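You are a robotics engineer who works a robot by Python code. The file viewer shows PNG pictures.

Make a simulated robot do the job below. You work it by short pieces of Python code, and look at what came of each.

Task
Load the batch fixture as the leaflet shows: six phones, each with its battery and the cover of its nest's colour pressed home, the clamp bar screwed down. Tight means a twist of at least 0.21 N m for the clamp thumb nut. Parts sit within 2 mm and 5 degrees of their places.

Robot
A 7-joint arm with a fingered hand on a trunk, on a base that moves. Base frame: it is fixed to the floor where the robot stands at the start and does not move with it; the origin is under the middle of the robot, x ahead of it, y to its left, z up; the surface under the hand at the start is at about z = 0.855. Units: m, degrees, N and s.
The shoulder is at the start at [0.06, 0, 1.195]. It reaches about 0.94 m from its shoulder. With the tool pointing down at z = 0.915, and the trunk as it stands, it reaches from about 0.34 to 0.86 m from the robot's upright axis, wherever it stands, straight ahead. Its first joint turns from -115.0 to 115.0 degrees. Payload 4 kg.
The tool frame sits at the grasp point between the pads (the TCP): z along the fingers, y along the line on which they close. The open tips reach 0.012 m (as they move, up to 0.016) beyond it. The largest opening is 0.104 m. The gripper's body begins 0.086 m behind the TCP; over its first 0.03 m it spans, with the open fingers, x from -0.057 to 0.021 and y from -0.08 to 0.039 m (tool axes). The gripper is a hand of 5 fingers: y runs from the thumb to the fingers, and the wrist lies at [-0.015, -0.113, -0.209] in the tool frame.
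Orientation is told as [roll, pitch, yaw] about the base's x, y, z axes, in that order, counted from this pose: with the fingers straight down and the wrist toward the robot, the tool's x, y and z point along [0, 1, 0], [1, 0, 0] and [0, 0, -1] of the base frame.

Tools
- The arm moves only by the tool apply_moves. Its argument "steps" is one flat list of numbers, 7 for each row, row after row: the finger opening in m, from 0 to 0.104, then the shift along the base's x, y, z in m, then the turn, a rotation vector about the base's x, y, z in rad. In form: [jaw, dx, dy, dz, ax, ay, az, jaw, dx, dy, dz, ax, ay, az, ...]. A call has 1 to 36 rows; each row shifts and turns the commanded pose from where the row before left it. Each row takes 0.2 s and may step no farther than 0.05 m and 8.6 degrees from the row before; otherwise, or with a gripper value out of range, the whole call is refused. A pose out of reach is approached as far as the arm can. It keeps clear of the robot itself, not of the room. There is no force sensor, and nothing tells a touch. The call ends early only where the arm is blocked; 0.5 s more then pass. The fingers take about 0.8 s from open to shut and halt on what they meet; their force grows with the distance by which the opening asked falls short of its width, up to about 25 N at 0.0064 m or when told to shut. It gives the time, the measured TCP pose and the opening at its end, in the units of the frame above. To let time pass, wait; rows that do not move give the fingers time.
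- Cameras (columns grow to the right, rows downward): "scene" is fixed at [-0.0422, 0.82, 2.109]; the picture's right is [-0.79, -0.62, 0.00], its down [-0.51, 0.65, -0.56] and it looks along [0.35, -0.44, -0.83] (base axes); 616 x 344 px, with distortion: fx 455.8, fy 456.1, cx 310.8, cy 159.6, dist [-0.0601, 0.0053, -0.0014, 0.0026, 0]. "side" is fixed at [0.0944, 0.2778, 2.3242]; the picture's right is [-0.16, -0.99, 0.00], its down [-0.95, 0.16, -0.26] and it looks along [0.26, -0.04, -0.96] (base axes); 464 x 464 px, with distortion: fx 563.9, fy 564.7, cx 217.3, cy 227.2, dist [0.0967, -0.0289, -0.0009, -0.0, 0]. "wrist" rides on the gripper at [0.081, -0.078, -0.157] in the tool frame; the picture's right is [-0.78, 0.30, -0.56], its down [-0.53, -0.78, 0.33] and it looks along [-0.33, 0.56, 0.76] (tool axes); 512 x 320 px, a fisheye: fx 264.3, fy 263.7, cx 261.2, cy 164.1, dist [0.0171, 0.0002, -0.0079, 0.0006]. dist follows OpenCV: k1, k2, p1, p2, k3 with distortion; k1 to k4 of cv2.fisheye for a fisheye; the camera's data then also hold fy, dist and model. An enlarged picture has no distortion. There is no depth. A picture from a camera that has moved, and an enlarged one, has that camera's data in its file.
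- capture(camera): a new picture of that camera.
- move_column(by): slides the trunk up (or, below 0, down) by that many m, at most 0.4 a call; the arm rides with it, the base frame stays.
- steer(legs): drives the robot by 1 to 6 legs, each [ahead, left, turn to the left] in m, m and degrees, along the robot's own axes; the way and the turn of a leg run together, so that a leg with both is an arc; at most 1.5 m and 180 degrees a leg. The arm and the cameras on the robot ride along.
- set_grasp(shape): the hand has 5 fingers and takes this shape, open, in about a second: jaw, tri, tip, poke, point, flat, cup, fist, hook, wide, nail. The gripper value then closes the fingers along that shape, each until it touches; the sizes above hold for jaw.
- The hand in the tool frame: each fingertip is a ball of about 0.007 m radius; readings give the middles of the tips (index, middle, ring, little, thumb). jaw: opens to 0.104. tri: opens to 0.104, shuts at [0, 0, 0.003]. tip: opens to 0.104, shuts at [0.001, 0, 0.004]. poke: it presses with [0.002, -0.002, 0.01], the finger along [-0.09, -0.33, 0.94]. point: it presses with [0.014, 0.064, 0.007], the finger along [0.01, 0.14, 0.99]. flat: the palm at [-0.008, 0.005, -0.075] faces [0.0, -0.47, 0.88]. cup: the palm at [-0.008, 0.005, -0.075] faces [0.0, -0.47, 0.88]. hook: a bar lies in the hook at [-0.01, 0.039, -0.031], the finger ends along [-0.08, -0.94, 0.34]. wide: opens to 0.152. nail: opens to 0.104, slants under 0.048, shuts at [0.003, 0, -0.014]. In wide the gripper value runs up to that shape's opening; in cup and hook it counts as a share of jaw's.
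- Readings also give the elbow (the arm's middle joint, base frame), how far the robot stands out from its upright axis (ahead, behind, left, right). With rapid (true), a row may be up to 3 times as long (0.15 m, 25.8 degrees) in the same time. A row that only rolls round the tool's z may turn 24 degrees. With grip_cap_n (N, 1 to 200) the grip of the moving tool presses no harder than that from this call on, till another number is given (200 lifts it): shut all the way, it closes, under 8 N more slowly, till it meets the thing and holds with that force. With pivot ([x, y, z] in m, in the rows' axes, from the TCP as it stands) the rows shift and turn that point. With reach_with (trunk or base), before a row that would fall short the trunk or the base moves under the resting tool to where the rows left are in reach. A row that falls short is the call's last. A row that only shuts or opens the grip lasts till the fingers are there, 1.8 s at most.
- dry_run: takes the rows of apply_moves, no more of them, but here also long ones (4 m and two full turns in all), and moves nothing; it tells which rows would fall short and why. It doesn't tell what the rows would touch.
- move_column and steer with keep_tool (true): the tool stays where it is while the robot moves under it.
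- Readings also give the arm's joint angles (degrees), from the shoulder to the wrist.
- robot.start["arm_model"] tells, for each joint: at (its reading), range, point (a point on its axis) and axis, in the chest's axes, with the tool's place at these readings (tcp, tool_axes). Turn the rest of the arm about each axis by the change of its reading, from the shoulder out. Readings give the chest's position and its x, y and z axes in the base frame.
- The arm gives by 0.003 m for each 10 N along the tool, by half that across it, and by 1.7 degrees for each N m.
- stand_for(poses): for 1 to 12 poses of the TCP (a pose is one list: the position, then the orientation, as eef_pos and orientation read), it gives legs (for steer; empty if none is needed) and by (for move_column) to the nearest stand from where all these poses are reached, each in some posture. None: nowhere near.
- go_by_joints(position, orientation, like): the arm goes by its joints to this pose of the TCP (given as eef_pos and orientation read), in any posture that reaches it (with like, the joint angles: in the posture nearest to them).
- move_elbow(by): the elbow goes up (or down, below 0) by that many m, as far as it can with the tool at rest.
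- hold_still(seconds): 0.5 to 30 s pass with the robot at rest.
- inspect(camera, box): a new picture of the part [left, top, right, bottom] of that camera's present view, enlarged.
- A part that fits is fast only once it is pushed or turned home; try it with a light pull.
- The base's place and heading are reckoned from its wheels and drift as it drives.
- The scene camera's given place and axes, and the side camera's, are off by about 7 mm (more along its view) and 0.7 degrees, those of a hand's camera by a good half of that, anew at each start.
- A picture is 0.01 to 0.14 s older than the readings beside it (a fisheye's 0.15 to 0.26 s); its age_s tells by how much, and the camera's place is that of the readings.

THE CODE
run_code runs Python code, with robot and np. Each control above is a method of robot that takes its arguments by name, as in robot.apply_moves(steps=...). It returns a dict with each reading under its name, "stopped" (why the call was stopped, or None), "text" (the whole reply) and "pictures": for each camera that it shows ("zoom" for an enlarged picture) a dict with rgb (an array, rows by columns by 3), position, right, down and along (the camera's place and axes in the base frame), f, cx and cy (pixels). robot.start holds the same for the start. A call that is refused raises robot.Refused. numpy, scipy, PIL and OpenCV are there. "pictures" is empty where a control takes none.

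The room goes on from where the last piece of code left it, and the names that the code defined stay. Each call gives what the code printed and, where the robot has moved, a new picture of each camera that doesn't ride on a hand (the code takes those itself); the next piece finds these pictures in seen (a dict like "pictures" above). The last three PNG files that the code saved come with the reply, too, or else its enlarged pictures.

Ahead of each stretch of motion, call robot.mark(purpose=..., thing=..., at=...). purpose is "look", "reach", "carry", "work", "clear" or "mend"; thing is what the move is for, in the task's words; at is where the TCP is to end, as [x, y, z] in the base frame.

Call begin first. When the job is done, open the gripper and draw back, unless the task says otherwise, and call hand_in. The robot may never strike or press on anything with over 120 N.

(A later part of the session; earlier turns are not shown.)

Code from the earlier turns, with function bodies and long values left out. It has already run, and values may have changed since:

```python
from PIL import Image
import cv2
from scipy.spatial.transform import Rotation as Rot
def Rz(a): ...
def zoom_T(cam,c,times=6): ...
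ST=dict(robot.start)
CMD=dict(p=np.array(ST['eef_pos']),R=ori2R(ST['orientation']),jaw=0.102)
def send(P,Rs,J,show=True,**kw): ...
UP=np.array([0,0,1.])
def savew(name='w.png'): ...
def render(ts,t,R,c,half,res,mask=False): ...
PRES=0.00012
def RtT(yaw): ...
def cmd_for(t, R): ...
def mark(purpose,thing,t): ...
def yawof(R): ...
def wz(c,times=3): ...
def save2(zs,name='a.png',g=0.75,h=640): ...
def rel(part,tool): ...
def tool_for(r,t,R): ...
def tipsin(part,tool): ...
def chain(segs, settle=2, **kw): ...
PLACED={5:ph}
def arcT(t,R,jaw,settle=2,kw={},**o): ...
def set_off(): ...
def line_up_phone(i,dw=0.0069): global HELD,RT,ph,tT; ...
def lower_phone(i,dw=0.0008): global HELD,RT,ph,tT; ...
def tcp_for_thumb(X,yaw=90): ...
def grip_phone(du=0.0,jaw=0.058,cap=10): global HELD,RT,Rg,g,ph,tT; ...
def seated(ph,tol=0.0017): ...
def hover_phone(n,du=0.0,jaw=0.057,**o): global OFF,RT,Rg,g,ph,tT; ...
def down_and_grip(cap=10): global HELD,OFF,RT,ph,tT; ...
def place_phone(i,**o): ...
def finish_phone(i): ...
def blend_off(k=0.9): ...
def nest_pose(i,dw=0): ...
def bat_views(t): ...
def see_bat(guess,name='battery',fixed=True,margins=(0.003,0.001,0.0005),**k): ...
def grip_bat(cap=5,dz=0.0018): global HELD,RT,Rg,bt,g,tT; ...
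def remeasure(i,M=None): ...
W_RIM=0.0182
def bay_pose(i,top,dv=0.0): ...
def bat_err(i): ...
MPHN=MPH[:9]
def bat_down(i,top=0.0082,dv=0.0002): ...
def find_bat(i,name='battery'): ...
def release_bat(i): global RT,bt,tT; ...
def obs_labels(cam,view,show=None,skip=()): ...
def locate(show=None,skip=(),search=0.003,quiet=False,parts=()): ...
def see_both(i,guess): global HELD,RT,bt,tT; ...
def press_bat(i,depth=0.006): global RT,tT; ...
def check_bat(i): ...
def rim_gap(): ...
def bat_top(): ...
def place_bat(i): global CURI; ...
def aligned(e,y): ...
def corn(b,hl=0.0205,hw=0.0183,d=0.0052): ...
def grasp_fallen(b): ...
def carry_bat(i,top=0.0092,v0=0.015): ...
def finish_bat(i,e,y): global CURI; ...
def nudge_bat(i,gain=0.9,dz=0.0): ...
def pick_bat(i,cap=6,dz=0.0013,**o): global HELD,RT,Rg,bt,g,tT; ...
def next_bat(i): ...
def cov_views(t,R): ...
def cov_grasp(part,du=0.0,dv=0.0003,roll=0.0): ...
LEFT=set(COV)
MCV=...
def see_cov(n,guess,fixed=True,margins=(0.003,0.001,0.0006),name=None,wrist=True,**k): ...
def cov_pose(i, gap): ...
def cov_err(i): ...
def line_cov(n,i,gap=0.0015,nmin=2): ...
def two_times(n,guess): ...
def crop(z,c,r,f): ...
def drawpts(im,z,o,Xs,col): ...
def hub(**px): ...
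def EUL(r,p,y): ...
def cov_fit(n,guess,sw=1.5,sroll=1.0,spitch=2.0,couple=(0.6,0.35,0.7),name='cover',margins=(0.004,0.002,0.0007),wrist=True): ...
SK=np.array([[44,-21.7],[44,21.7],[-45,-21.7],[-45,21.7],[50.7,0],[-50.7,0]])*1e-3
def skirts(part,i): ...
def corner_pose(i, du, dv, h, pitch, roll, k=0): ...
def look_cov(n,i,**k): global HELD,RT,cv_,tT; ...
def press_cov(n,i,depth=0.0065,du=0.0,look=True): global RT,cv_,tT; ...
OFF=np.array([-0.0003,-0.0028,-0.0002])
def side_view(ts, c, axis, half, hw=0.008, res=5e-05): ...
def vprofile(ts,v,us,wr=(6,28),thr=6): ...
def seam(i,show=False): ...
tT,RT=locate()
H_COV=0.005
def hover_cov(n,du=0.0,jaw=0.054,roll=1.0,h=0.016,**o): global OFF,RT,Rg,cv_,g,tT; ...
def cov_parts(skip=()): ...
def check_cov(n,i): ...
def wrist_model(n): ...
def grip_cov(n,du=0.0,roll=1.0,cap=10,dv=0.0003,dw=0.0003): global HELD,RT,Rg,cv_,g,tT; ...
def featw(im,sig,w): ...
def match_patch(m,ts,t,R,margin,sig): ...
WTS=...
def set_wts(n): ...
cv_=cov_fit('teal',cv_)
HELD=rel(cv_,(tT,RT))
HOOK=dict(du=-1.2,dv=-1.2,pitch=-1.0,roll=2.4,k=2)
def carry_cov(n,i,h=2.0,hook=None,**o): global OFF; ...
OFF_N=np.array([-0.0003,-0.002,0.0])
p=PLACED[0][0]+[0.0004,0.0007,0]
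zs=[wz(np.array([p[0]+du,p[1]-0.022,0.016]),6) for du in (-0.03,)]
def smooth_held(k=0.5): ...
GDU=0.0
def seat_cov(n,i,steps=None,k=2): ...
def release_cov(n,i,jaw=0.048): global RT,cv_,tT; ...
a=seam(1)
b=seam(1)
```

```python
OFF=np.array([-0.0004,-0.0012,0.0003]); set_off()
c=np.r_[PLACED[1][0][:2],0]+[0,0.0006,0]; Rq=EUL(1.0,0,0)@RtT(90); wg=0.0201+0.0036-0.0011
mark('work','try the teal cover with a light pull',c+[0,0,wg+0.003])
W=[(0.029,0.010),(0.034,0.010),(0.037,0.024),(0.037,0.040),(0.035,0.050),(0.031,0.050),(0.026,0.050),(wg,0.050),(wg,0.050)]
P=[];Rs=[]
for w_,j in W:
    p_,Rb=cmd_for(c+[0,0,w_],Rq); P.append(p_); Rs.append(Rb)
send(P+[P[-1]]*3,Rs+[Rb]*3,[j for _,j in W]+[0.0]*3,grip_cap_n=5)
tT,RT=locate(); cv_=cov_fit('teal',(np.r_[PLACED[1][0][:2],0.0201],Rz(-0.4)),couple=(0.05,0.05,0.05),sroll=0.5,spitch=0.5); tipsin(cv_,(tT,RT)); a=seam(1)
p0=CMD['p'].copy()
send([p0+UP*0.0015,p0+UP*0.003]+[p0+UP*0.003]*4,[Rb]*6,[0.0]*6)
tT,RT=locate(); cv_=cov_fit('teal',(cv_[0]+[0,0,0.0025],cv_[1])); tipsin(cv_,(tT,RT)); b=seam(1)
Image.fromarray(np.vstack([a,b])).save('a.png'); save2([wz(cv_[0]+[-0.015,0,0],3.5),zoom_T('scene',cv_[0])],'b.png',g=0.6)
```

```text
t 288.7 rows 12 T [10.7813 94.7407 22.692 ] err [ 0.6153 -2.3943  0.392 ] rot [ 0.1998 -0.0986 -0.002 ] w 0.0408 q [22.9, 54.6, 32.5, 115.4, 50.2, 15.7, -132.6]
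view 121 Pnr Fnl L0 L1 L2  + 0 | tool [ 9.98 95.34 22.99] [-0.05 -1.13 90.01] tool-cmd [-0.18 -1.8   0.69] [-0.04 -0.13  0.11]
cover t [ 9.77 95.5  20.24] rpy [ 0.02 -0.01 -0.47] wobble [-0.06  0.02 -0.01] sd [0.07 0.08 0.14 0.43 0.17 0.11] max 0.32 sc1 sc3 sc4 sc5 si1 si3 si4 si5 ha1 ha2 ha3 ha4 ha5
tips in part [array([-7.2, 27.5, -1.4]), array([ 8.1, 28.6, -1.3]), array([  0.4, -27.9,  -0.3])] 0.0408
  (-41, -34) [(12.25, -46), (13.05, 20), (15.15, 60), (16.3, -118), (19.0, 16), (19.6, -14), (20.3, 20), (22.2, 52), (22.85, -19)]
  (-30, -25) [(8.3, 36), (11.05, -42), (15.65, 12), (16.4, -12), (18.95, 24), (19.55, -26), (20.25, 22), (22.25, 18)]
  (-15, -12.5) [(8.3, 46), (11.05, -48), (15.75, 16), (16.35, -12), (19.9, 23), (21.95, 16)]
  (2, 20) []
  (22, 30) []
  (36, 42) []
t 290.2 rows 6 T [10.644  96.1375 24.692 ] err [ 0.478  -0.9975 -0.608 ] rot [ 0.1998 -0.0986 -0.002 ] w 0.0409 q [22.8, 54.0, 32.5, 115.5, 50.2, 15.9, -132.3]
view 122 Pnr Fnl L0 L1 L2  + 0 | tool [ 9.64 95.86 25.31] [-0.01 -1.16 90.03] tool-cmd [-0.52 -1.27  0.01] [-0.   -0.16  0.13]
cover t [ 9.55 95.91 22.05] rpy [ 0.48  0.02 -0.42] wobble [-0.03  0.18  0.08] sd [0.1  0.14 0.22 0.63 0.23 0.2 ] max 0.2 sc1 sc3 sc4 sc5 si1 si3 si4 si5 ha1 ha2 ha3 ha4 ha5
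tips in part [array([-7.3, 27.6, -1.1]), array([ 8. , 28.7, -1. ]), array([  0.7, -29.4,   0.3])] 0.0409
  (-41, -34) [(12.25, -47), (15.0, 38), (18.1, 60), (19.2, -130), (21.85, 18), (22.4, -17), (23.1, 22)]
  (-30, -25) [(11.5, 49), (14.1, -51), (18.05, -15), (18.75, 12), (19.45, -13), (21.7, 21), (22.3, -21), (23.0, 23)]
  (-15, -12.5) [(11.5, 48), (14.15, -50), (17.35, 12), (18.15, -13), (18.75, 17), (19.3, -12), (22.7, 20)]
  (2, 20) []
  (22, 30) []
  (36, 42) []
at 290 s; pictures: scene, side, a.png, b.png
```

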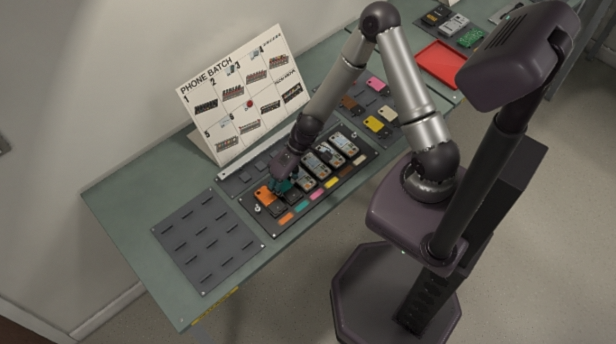

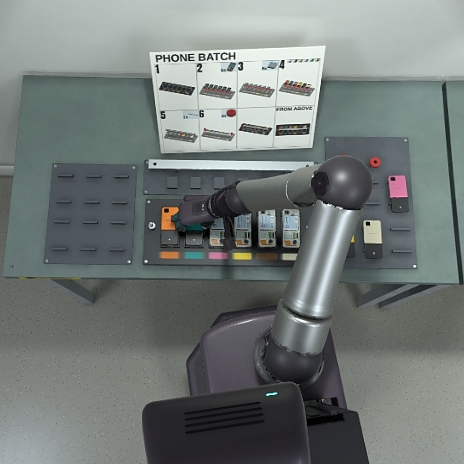

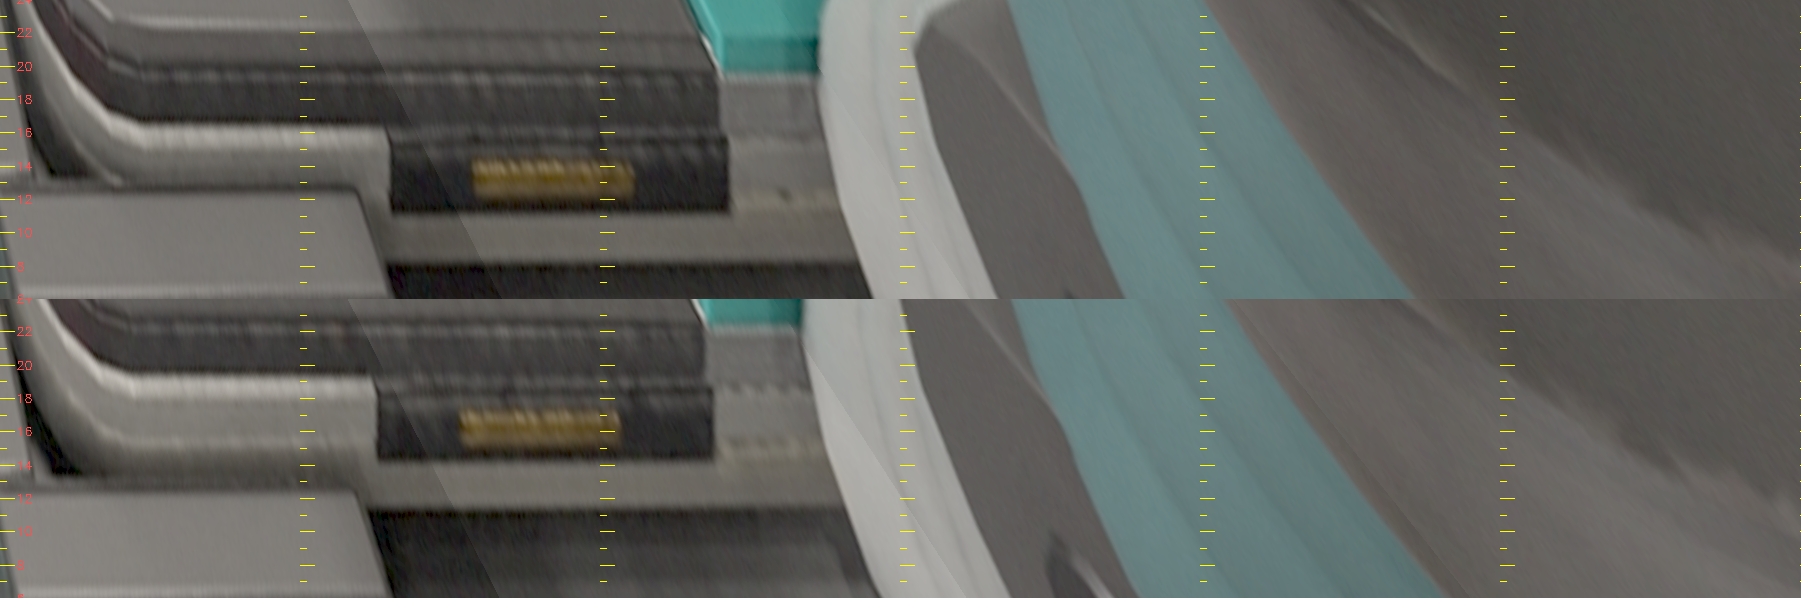

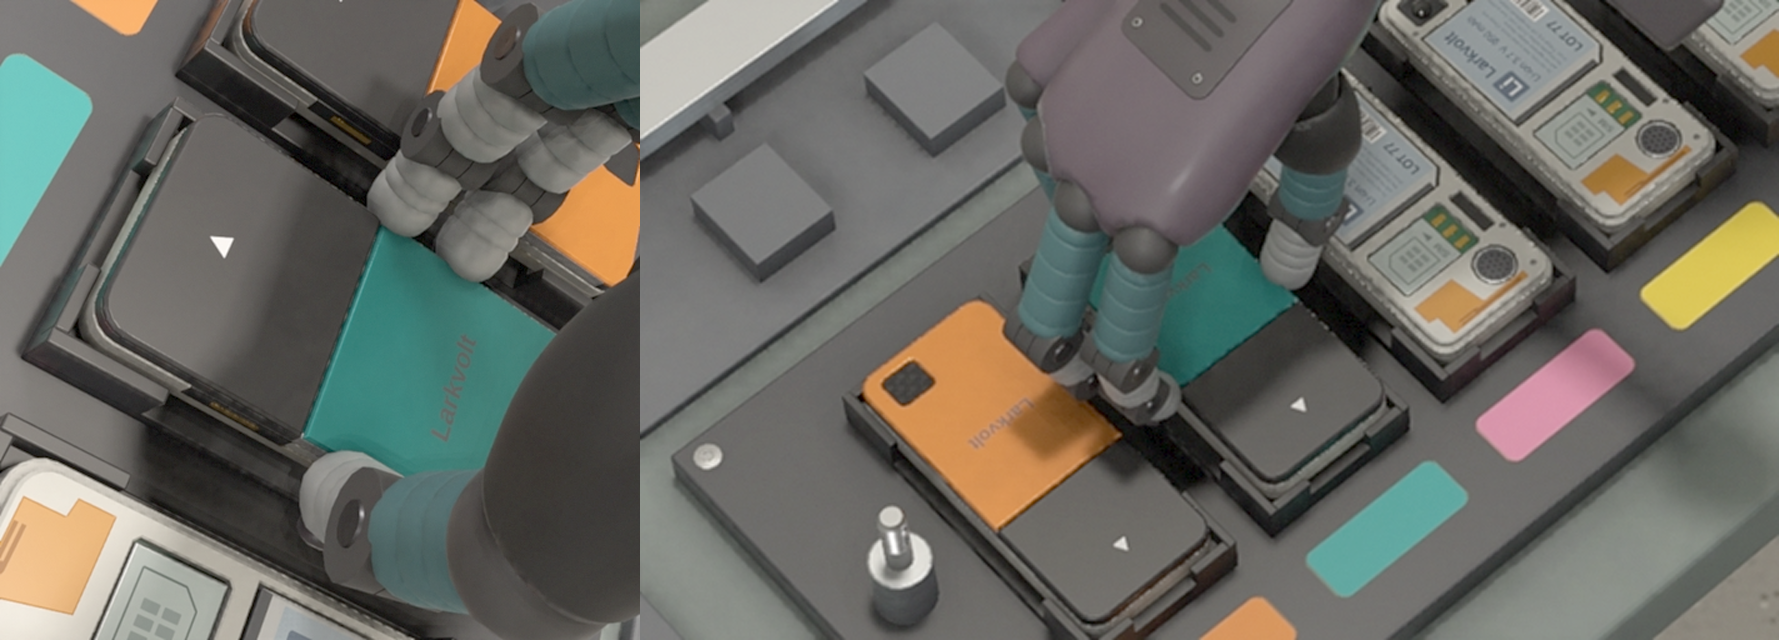

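```python
mark('clear','teal cover on its phone',tT+[0,0,0.02])
send([p0+UP*0.0012,p0-UP*0.0003,p0-UP*0.0003,p0-UP*0.0003,p0-UP*0.0003,p0-UP*0.0003],[Rb]*6,[0.0,0.0,0.0,0.045,0.049,0.049])
hover_cov('pink',v0=0.025,h0=0.07,h1=0.05,v1=0.015,jwin=(0.25,0.75)); set_wts('pink')
c1=check_cov('teal',1); remeasure(2,MPHN)
savew('w.png'); save2([zoom_T('scene',PLACED[1][0]),zoom_T('side',PLACED[1][0])],'a.png',g=0.6)
```

```text
t 292.3 rows 6 T [10.0837 96.4476 23.892 ] err [-0.0822 -0.6875  1.892 ] rot [ 0.1998 -0.0986 -0.002 ] w 0.0482 q [22.9, 54.6, 32.6, 115.4, 50.1, 15.6, -132.5]
t 297.6 rows 22 T [ 111.1935 -447.5944   26.492 ] err [-0.1975 -0.4742  1.2133] rot [0.1952 0.1091 0.2859] w 0.0529 q [56.8, 76.3, 6.5, 45.0, 18.8, 88.1, -142.2]
view 123 Ffr Cfr Cnr  + 5 | tool [ 111.7  -449.23   25.85] [ 0.11 -1.19 92.84] tool-cmd [ 0.31 -2.11  0.57] [ 0.11 -0.19  0.33]
triangle offset [-0.13  0.18] 0.99
cover t [ 111.35 -449.19    8.02] rpy [0.01 0.12 2.69] wobble [-0.02 -0.    0.  ] sd [0.05 0.07 0.11 0.19 0.15 0.1 ] max 0.2 sc1 sc3 sc4 sc5 si1 si2 si3 si4 ha1 ha2 ha3 ha4 ha5
tips in part [array([-9., 33., 15.]), array([ 9.2, 33.4, 14.7]), array([ -0.2, -34. ,  14.2])] 0.0529
cover known at [ 111.5037 -449.3007    7.8736]
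check teal t [10.06 95.46 20.12] rpy [ 0.02  0.04 -0.4 ] wobble [-0. -0.  0.] sd [0.1  0.06 0.25 0.83 0.24 0.09] max 0.46 sc0 sc1 sc2 sc3 sc4 sc5 si0 si1 si2 si3 si4 si5
phone2 t [10.33 31.55 18.1 ] rpy [0.02 0.01 0.12] n 16 ['sc', 'si'] med/max 0.1 0.39 sd [0.07 0.11 0.16] [0.1  0.1  0.18]
at 298 s; pictures: scene, side, w.png, a.png
```

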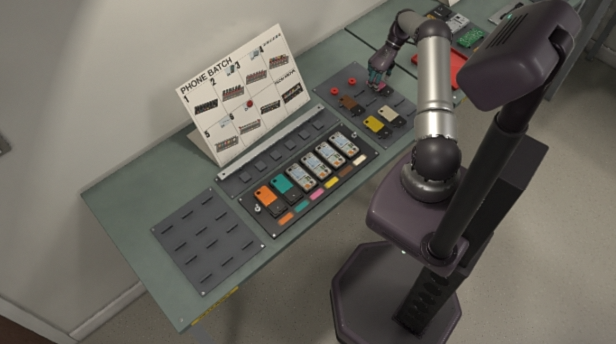

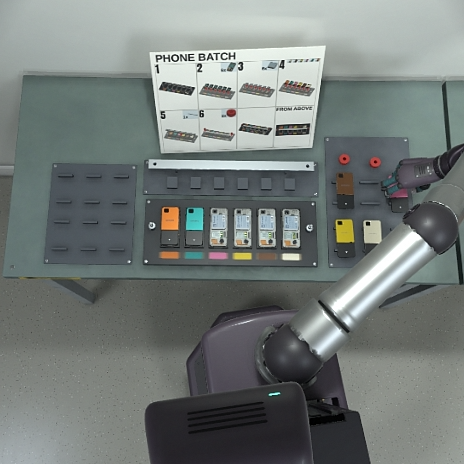

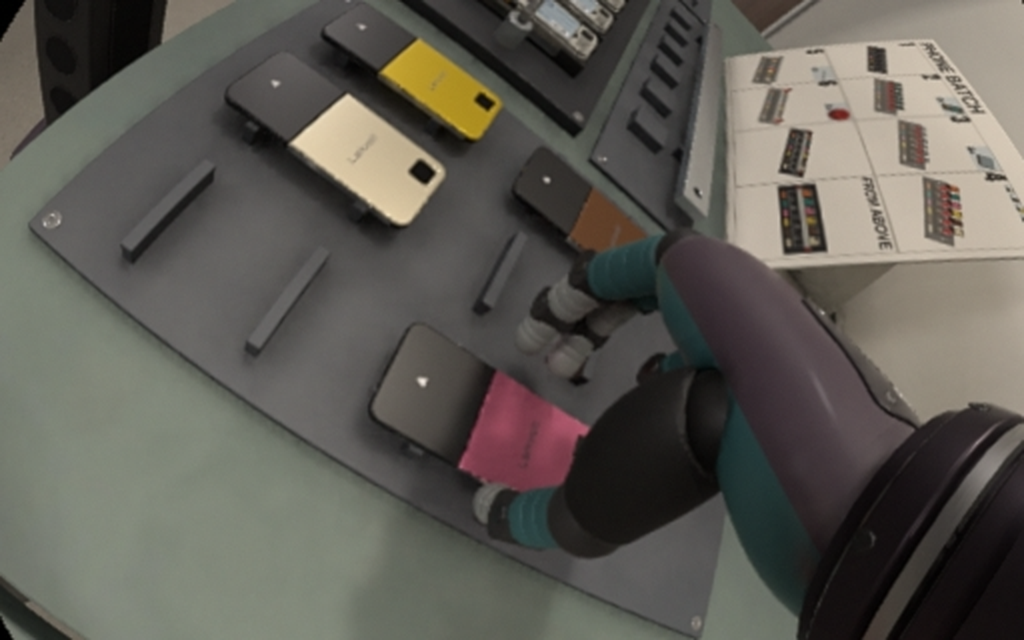

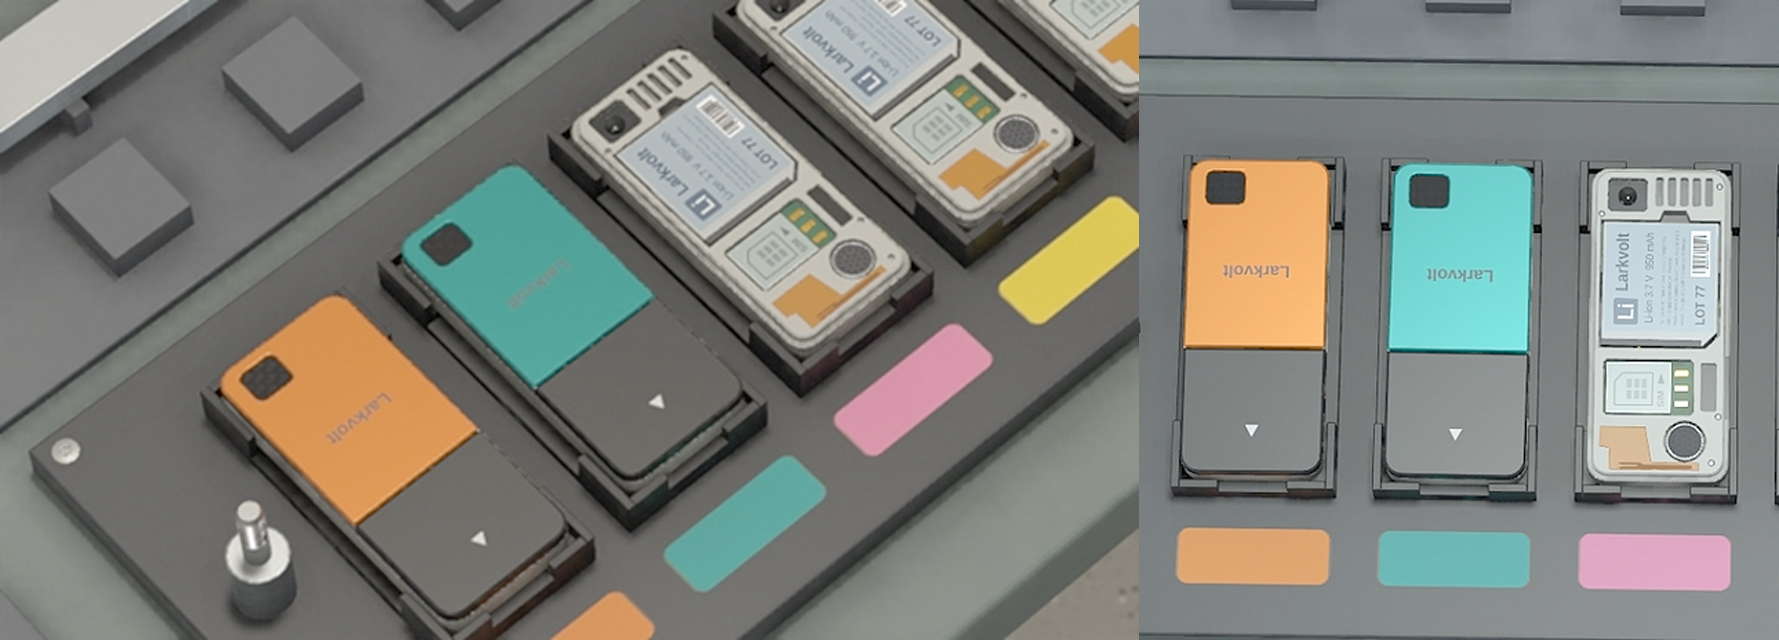

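```python
def grip_ok():
    z=[((tT+RT@np.array(ST['fingertips'][i])-cv_[0])@cv_[1])[2]*1e3 for i in (0,1,4)]
    return 0.037<ST['gripper_width']<0.043 and max(z)<-1.0 and min(z)>-4.6
def in_place(i):
    t,R=PLACED[i]; h=[((cv_[0]+cv_[1]@np.r_[s,-H_COV])[2]-W_RIM)*1e3 for s in SK]; e=(cv_[0]-t)[:2]*1e3
    return max(h)<-0.8 and np.abs(e).max()<1.3
grip_cov('pink',dw=0.0)
if grip_ok():
    HELD=smooth_held(0.7)
    carry_cov('pink',2,v0=0.02,v1=0.02,h0=0.07,h1=0.06)
    if grip_ok():
        seat_cov('pink',2); print('in place',in_place(2))
save2([wz(cv_[0]+[-0.015,0,0],3.5),zoom_T('scene',cv_[0])],'a.png',g=0.6)
```

```text
t 300.1 rows 8 T [ 111.6408 -448.431     9.892 ] err [ 0.3651 -1.3322  0.858 ] rot [0.1889 0.0196 0.307 ] w 0.0396 q [56.8, 77.8, 6.6, 44.8, 18.6, 86.5, -142.9]
view 124 Bfr Ffr  + 4 | tool [ 111.56 -448.49    9.65] [-0.12 -0.85 92.93] tool-cmd [ 0.28 -1.39  0.62] [-0.01 -0.04  0.44]
cover t [ 111.21 -448.74    8.69] rpy [-0.21  0.69  2.02] wobble [ 0.33 -0.15  0.13] sd [0.09 0.14 0.2  0.63 0.25 0.21] max 0.16 sc1 sc3 sc4 sc5 si1 si2 si3 si4 ha1 ha2 ha3 ha4 ha5
tips in part [array([-9.7, 26.5, -2.2]), array([ 7.4, 27.2, -2.4]), array([  0.9, -28.3,  -1.9])] 0.0396
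held [ 0.36   -0.2464  0.9581]
t 305.1 rows 21 T [ 9.2668 31.7855 27.792 ] err [ 0.0118 -0.5206 -0.0666] rot [ 0.1412 -0.187   0.3369] w 0.0384 q [34.0, 53.2, 31.4, 118.7, 49.4, 21.2, -142.8]
view 125 Pnr Fnl L0 L1 L2 L3  + 0 | tool [ 9.24 32.9  28.13] [-1.99 -3.61 90.8 ] tool-cmd [-0.01  0.6   0.28] [-0.18 -0.15  0.45]
cover t [ 8.79 31.86 27.01] rpy [ 2.74 -1.88 -0.29] wobble [ 0.35  0.71 -0.26] sd [0.11 0.15 0.22 0.66 0.25 0.23] max 0.15 sc1 sc3 sc4 sc5 si1 si2 si3 si4 ha1 ha2 ha3 ha4 ha5
tips in part [array([-8.3, 27.4, -2.6]), array([ 8.7, 26.8, -2.4]), array([  0.3, -27.6,  -2.1])] 0.0384
  skirt (dv|du, height): farR +0.3/+4.2 farL +0.2/+6.3 nearR +0.9/+1.3 nearL +0.8/+3.4 far -1.4/+5.5 near -1.3/+2.2
t 308.4 rows 16 T [10.7235 33.3534 21.792 ] err [-0.0375 -0.6453  0.1751] rot [ 0.0503 -0.3139  0.129 ] w 0.0383 q [29.1, 52.3, 27.9, 117.1, 47.8, 22.0, -137.7]
view 126 Pnr Fnl L0 L1 L2 L3  + 0 | tool [10.79 32.06 21.6 ] [-0.13 -0.81 90.64] tool-cmd [ 0.03 -1.93 -0.02] [-0.25 -0.06  0.27]
cover t [10.81 31.27 20.67] rpy [-0.02  0.58  0.2 ] wobble [-0.07  0.14  0.23] sd [0.1  0.14 0.21 0.64 0.24 0.2 ] max 0.13 sc1 sc3 sc4 sc5 si1 si2 si3 si4 ha1 ha2 ha3 ha4 ha5
tips in part [array([-8.5, 27.2, -2.9]), array([ 8.4, 26.4, -2.5]), array([  0.1, -28.3,  -2.7])] 0.0383
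  skirt (dv|du, height): farR -0.2/-3.0 farL -0.2/-3.0 nearR -0.4/-2.1 nearL -0.4/-2.1 far +0.4/-3.0 near +0.4/-2.0
in place True
at 308 s; pictures: scene, side, a.png
```

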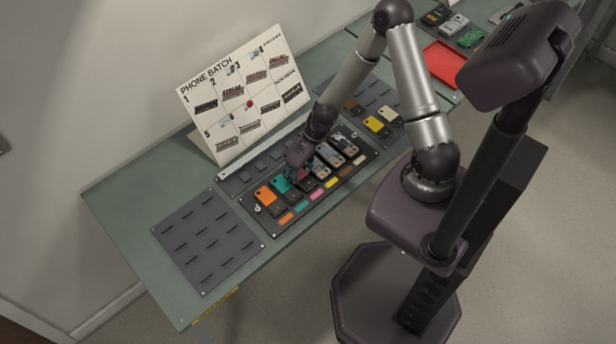

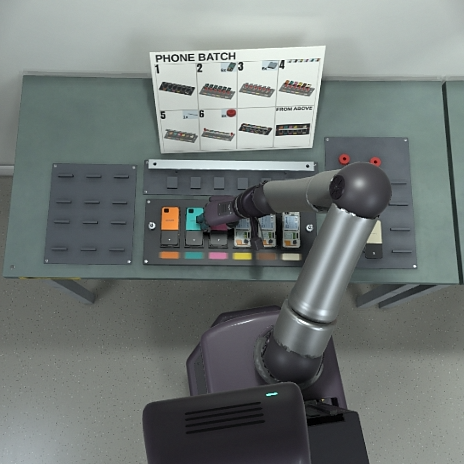

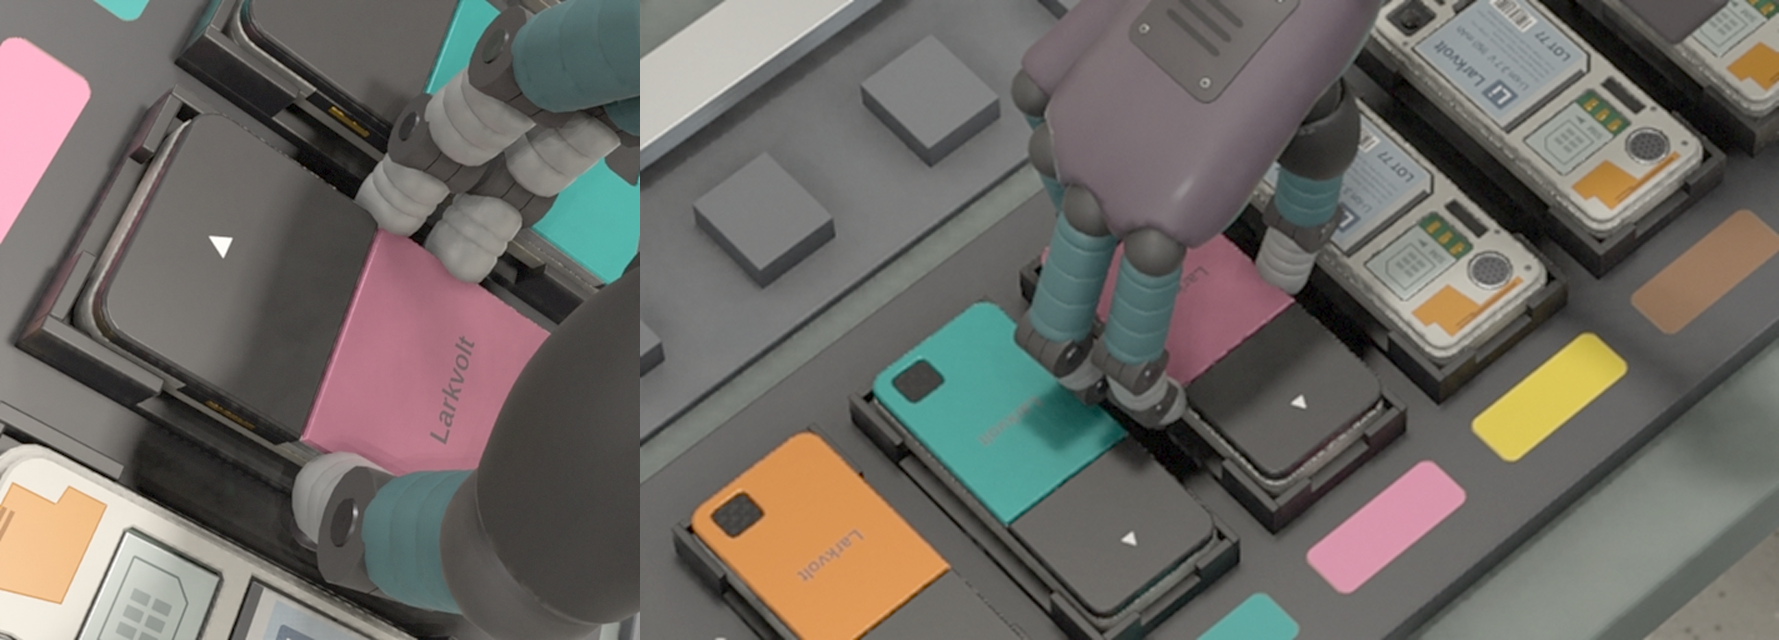

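```python
def seam_short(i):
    p=PLACED[i][0]; zs=[wz(np.array([p[0]+du,p[1]-0.022,0.016]),6) for du in (-0.02,0.03)]
    print('  seam near',vprofile(zs,p[1]*1e3-22.3,np.array((-29,-24))+p[0]*1e3,wr=(7,24),thr=14)); print('  seam far',vprofile(zs,p[1]*1e3-22.3,np.array((20,30))+p[0]*1e3,wr=(7,24),thr=14))
def finish_cov(n,i):
    global OFF
    release_cov(n,i)
    if abs(cv_[0][2]-0.0201)>0.0012: print('not down'); return False
    OFF=np.array([-0.0003,-0.0016,0.0002]); press_cov(n,i,depth=0.0064); seam_short(i); return True
if finish_cov('pink',2):
    hover_cov('yellow',v0=0.025,h0=0.07,h1=0.06,v1=0.015,jwin=(0.25,0.75)); set_wts('yellow')
    c2=check_cov('pink',2); remeasure(3,MPHN)
savew('w.png'); save2([zoom_T('scene',PLACED[2][0]),zoom_T('side',PLACED[2][0])],'a.png',g=0.6)
```

```text
t 310.0 rows 4 T [10.8077 32.8605 22.092 ] err [ 0.0467 -1.1381  0.4751] rot [ 0.151  -0.4132  0.1273] w 0.0478 q [29.2, 52.3, 27.9, 117.1, 47.8, 22.1, -137.8]
view 127 Pnr Fnl L0 L1 L2 L3  + 0 | tool [10.87 31.49 21.94] [-0.13 -0.82 90.62] tool-cmd [ 0.11 -2.51  0.33] [-0.24 -0.07  0.26]
released t [10.7  31.09 20.26] rpy [ 0.1  -0.03 -0.04] wobble [-0.01  0.01 -0.  ] sd [0.06 0.08 0.15 0.64 0.2  0.12] max 0.17 sc1 sc3 sc4 sc5 si1 si2 si3 si4 ha1 ha2 ha3 ha4 ha5
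  skirt (dv|du, height): farR -0.6/-3.0 farL -0.6/-2.9 nearR -0.3/-3.0 nearL -0.3/-2.9 far +0.4/-2.9 near +0.4/-3.0
t 313.2 rows 13 T [12.6637 33.2792 31.592 ] err [2.0378 1.1298 7.192 ] rot [0.3996 0.198  0.3075] w 0.011 q [30.4, 51.5, 28.6, 117.1, 47.6, 23.8, -137.1]
view 128 Pnr Fnl L0 L1 L2 L3  + 0 | tool [10.94 32.84 31.16] [ 0.19 -2.38 90.33] tool-cmd [0.31 0.69 6.76] [ 0.19 -0.38  0.43]
[[0.0094, 0.014, 0.0055], [-0.008, 0.0131, 0.0037], [-0.0252, -0.0067, -0.0555], [-0.0378, -0.0081, -0.0622], [-0.0004, -0.0099, 0.0017]]
cover t [10.47 31.9  19.47] rpy [-0.01  1.41  0.65] wobble [-0.01  0.   -0.  ] sd [0.07 0.39 0.28 0.5  0.41 0.59] max 0.51 sc1 sc3 sc4 sc5 si1 si3 si4 ha1 ha4 ha5
  seam near [(7.8, 66), (10.55, -68), (14.95, 17), (15.55, -24), (17.95, 18), (18.55, -18), (19.25, 24), (21.35, 14)]
  seam far [(7.95, 54), (14.4, 15), (15.3, -51), (18.6, 60)]
t 317.5 rows 17 T [ -12.5615 -302.268    25.492 ] err [ 1.171  -1.6476  0.0553] rot [ 0.1034 -0.0947 -0.0269] w 0.0533 q [58.3, 53.7, 7.7, 98.2, 23.6, 58.7, -152.3]
view 129 Fnr Cnl L4  + 3 | tool [ -12.37 -303.99   25.56] [-0.03 -1.09 92.04] tool-cmd [ 1.36 -3.37  0.12] [-0.03 -0.09  0.02]
triangle offset [0.   0.09] 0.99
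cover t [ -13.67 -302.72    8.04] rpy [-0.01  0.    2.14] wobble [ 0.03  0.   -0.  ] sd [0.05 0.07 0.11 0.19 0.14 0.11] max 0.27 sc1 sc3 sc4 sc5 si1 si3 si4 si5 ha1 ha2 ha3 ha4 ha5
tips in part [array([-7.7, 32.5, 14.1]), array([10. , 32.8, 14.5]), array([  0.9, -36.2,  13.9])] 0.0533
cover known at [ -13.622  -302.8009    8.0317]
check pink t [10.82 31.41 20.01] rpy [-0.09  0.46 -0.08] wobble [-0.  0.  0.] sd [0.11 0.08 0.27 0.78 0.24 0.11] max 0.44 sc0 sc1 sc2 sc3 sc4 sc5 si0 si1 si2 si3 si4
phone3 t [  9.84 -32.25  18.12] rpy [0.02 0.02 0.04] n 16 ['sc', 'si'] med/max 0.09 0.42 sd [0.07 0.11 0.16] [0.1  0.1  0.18]
at 317 s; pictures: scene, side, w.png, a.png
```

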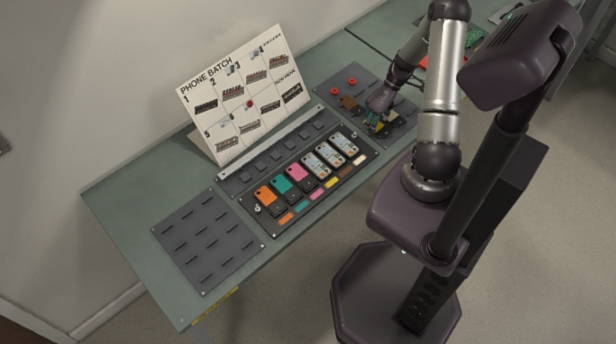

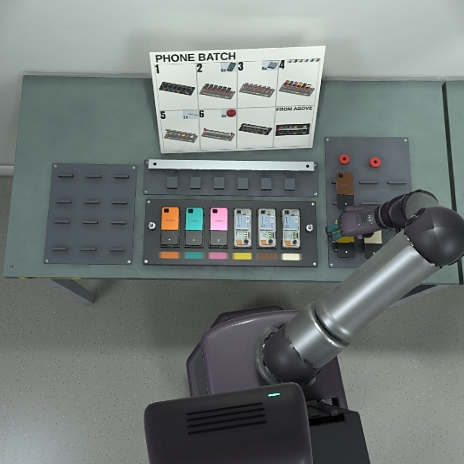

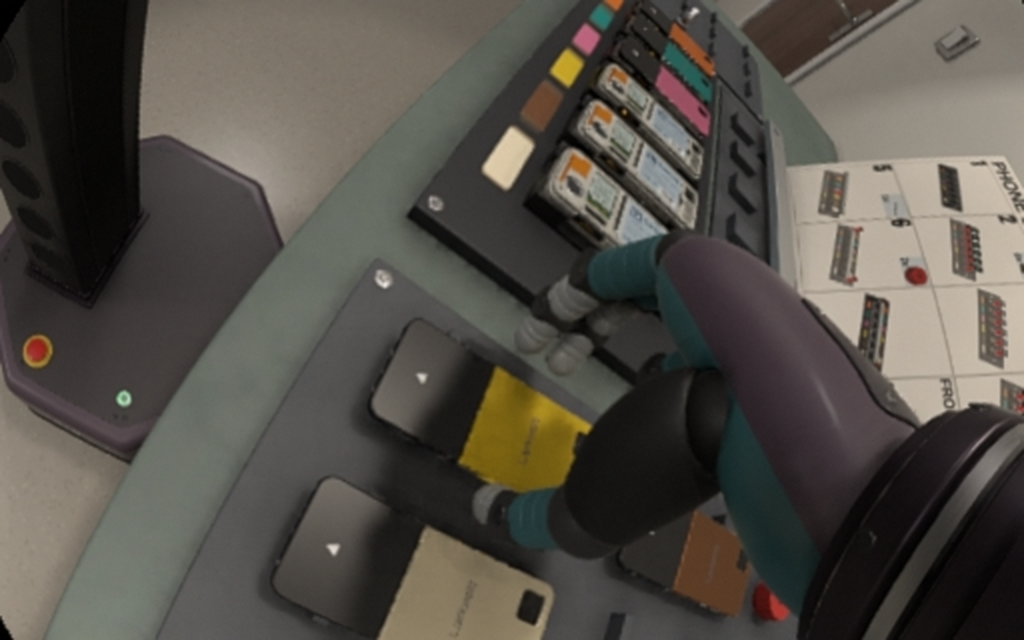

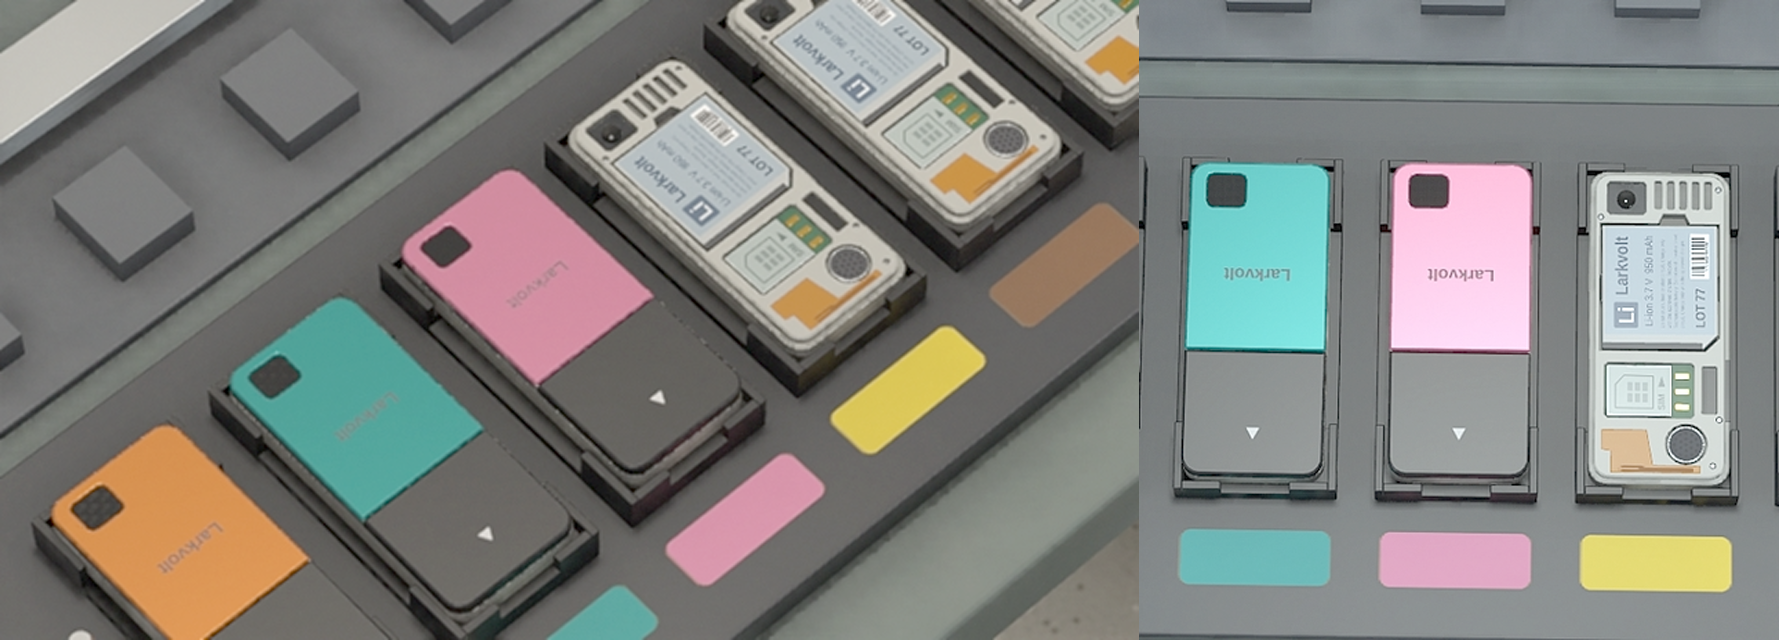

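```python
grip_cov('yellow',dw=-0.0002)
if grip_ok():
    HELD=smooth_held(0.7)
    carry_cov('yellow',3,v0=0.022,v1=0.02,h0=0.075,h1=0.05)
    if grip_ok():
        seat_cov('yellow',3); print('in place',in_place(3))
save2([wz(cv_[0]+[-0.015,0,0],3.5),zoom_T('scene',cv_[0])],'a.png',g=0.6)
```

```text
t 320.2 rows 8 T [ -14.3719 -301.7658    8.892 ] err [ 0.0553 -1.2925 -0.2261] rot [ 0.2025 -0.2258 -0.0374] w 0.039 q [57.6, 55.9, 6.8, 97.6, 24.5, 57.4, -153.7]
view 130 Fnr Cnl L4 L5  + 2 | tool [ -13.65 -302.23    8.6 ] [-0.03 -1.21 92.08] tool-cmd [ 0.78 -1.75 -0.52] [-0.06 -0.3   0.05]
cover t [ -13.89 -302.91    7.85] rpy [-0.04  0.12  1.35] wobble [ 0.09  0.01 -0.12] sd [0.09 0.13 0.2  0.65 0.22 0.2 ] max 0.24 sc1 sc3 sc4 sc5 si1 si3 si4 si5 ha1 ha2 ha3 ha4 ha5
tips in part [array([-8.9, 26.7, -2.5]), array([ 8.2, 27.5, -2.6]), array([  1.2, -28.1,  -3.4])] 0.039
held [ 0.2627 -0.6846  0.7366]
t 323.7 rows 17 T [ 10.0843 -30.5682  27.392 ] err [ 1.3362  0.4755 -0.2741] rot [0.155  0.1448 0.2834] w 0.0382 q [39.1, 51.3, 25.2, 117.7, 44.8, 29.8, -144.6]
view 131 Ffl Fnl L0 L1 L2 L3 L4  + 0 | tool [  9.2  -31.45  27.79] [-1.02 -3.69 90.56] tool-cmd [ 0.45 -0.4   0.12] [ 0.12 -0.04  0.34]
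cover t [  9.08 -31.93  26.69] rpy [ 2.43 -1.24 -0.59] wobble [ 0.21  0.26 -0.05] sd [0.1  0.14 0.2  0.67 0.22 0.21] max 0.23 sc1 sc3 sc4 sc5 si1 si3 si4 si5 ha1 ha2 ha3 ha4 ha5
tips in part [array([-9.2, 26.5, -2.1]), array([ 7.9, 27.4, -2.4]), array([  1.3, -28.3,  -3.1])] 0.0382
  skirt (dv|du, height): farR +0.1/+3.5 farL +0.0/+5.4 nearR +1.0/+1.6 nearL +1.0/+3.4 far -0.7/+4.6 near -0.6/+2.4
t 327.0 rows 16 T [ 10.4162 -31.323   21.892 ] err [ 0.634  -1.364   0.1824] rot [ 0.0622  0.2485 -0.079 ] w 0.0382 q [35.7, 51.1, 23.3, 116.9, 43.7, 29.1, -141.1]
view 132 Ffl Fnl L0 L1 L2 L3 L4  + 0 | tool [  9.92 -31.04  21.76] [ 0.36 -1.31 90.43] tool-cmd [ 0.14 -1.08  0.05] [ 0.21 -0.07  0.04]
cover t [ 10.25 -31.4   20.58] rpy [-0.12  0.    0.25] wobble [ 0.03  0.28 -0.25] sd [0.1  0.14 0.2  0.65 0.22 0.21] max 0.23 sc1 sc3 sc4 sc5 si1 si3 si4 si5 ha1 ha2 ha3 ha4 ha5
tips in part [array([-9.2, 26.5, -1.9]), array([ 8.7, 27.7, -2.2]), array([  0.3, -28.4,  -3. ])] 0.0382
  skirt (dv|du, height): farR +1.0/-2.6 farL +1.0/-2.7 nearR +0.7/-2.6 nearL +0.7/-2.7 far +0.4/-2.6 near +0.4/-2.6
in place True
at 327 s; pictures: scene, side, a.png
```

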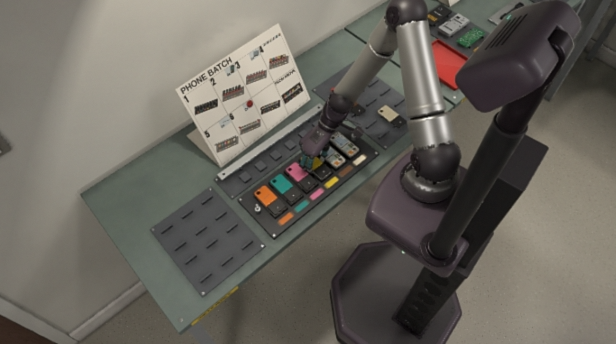

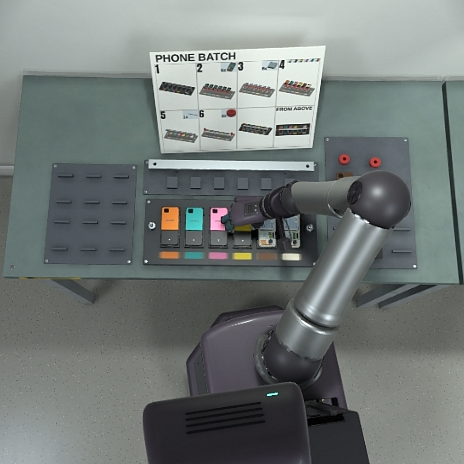

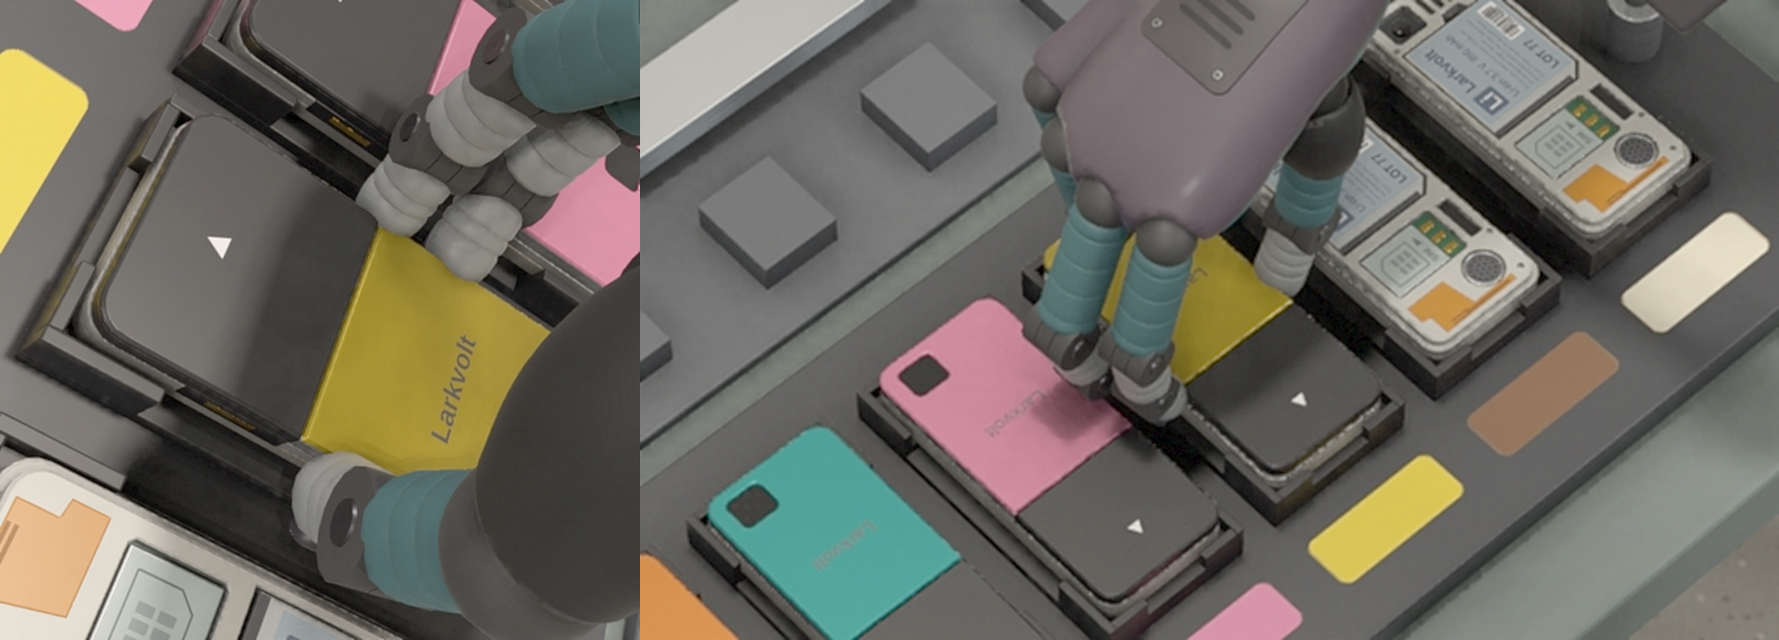

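```python
if finish_cov('yellow',3):
    hover_cov('brown',roll=5.9,jaw=0.053,v0=0.025,h0=0.07,h1=0.06,v1=0.015,jwin=(0.25,0.75)); set_wts('brown')
    c3=check_cov('yellow',3); remeasure(4,MPHN)
savew('w.png'); save2([zoom_T('scene',PLACED[3][0]),zoom_T('side',PLACED[3][0])],'a.png',g=0.6)
```

```text
t 328.8 rows 4 T [  9.5434 -30.965   23.392 ] err [-0.2388 -1.0059  1.6824] rot [ 0.1622  0.2491 -0.0788] w 0.0488 q [35.8, 51.0, 23.3, 116.9, 43.7, 29.2, -141.1]
view 133 Ffl Fnl L0 L1 L2 L3 L4  + 0 | tool [  9.96 -31.67  22.08] [ 0.34 -1.36 90.38] tool-cmd [ 0.18 -1.71  0.37] [ 0.19 -0.12 -0.  ]
released t [ 10.04 -31.45  19.84] rpy [-0.17  0.22  0.19] wobble [ 0.03  0.02 -0.01] sd [0.06 0.08 0.13 0.61 0.18 0.12] max 0.23 sc1 sc3 sc4 sc5 si1 si3 si4 si5 ha1 ha2 ha3 ha4 ha5
  skirt (dv|du, height): farR +0.9/-3.5 farL +0.9/-3.6 nearR +0.7/-3.1 nearL +0.7/-3.3 far +0.2/-3.5 near +0.2/-3.2
t 332.0 rows 13 T [ 11.0363 -30.2025  32.092 ] err [0.8998 1.4479 7.692 ] rot [ 0.2997 -0.0019 -0.0001] w 0.0111 q [36.4, 50.0, 23.6, 117.2, 44.8, 30.4, -141.7]
view 134 Ffl Fnl L0 L1 L2 L3 L4  + 0 | tool [ 10.72 -30.8   30.89] [-0.06 -2.33 89.98] tool-cmd [0.58 0.85 6.49] [-0.06 -0.33  0.08]
[[0.0087, 0.0121, 0.0041], [-0.008, 0.0127, 0.004], [-0.0248, -0.0071, -0.0558], [-0.0365, -0.0076, -0.062], [0.0007, -0.0113, 0.0017]]
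cover t [  9.74 -31.    19.46] rpy [-0.02  1.26  0.53] wobble [ 0.01  0.01 -0.  ] sd [0.06 0.27 0.23 0.5  0.35 0.4 ] max 0.2 sc1 sc3 sc4 sc5 si1 si4 si5 ha1 ha3 ha4 ha5
  seam near [(10.3, 69), (13.05, -70), (15.5, 15), (18.0, -21), (20.35, 18), (20.95, -15), (21.65, 22), (23.7, 16)]
  seam far [(10.45, 59), (13.4, 16), (16.9, 19), (17.8, -64), (21.1, 63)]
t 335.6 rows 17 T [ 120.0306 -306.9955   23.192 ] err [ 1.2168 -0.4224 -0.4109] rot [ 0.0993 -0.2061 -0.0337] w 0.0506 q [50.3, 66.3, 8.6, 70.5, 27.6, 72.5, -140.6]
view 135 Bnr Ffr Fnr Cnl  + 1 | tool [ 119.34 -308.13   23.3 ] [-0.25 -5.95 89.95] tool-cmd [ 0.53 -1.56 -0.3 ] [-0.26 -0.05  0.14]
triangle offset [-0.05  0.16] 0.98
cover t [ 118.87 -308.49    6.18] rpy [ 5.94  0.1  -0.04] wobble [-0.  0. -0.] sd [0.05 0.07 0.1  0.19 0.13 0.11] max 0.18 sc1 sc3 sc4 sc5 si1 si3 si4 si5 ha1 ha2 ha3 ha4 ha5
tips in part [array([-8.3, 35.3, 12.8]), array([ 8.2, 34.7, 13. ]), array([  0.6, -31.3,  13.7])] 0.0506
cover known at [ 118.9135 -308.6584    6.1779]
check yellow t [ 10.09 -31.79  19.76] rpy [ 0.14 -0.06 -0.01] wobble [-0. -0.  0.] sd [0.1  0.08 0.23 0.76 0.21 0.1 ] max 0.28 sc0 sc1 sc2 sc3 sc4 sc5 si0 si1 si3 si4 si5
phone4 t [ 10.28 -96.34  18.35] rpy [0.02 0.04 0.18] n 16 ['sc', 'si'] med/max 0.1 0.31 sd [0.07 0.11 0.16] [0.1  0.1  0.19]
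at 336 s; pictures: scene, side, w.png, a.png
```

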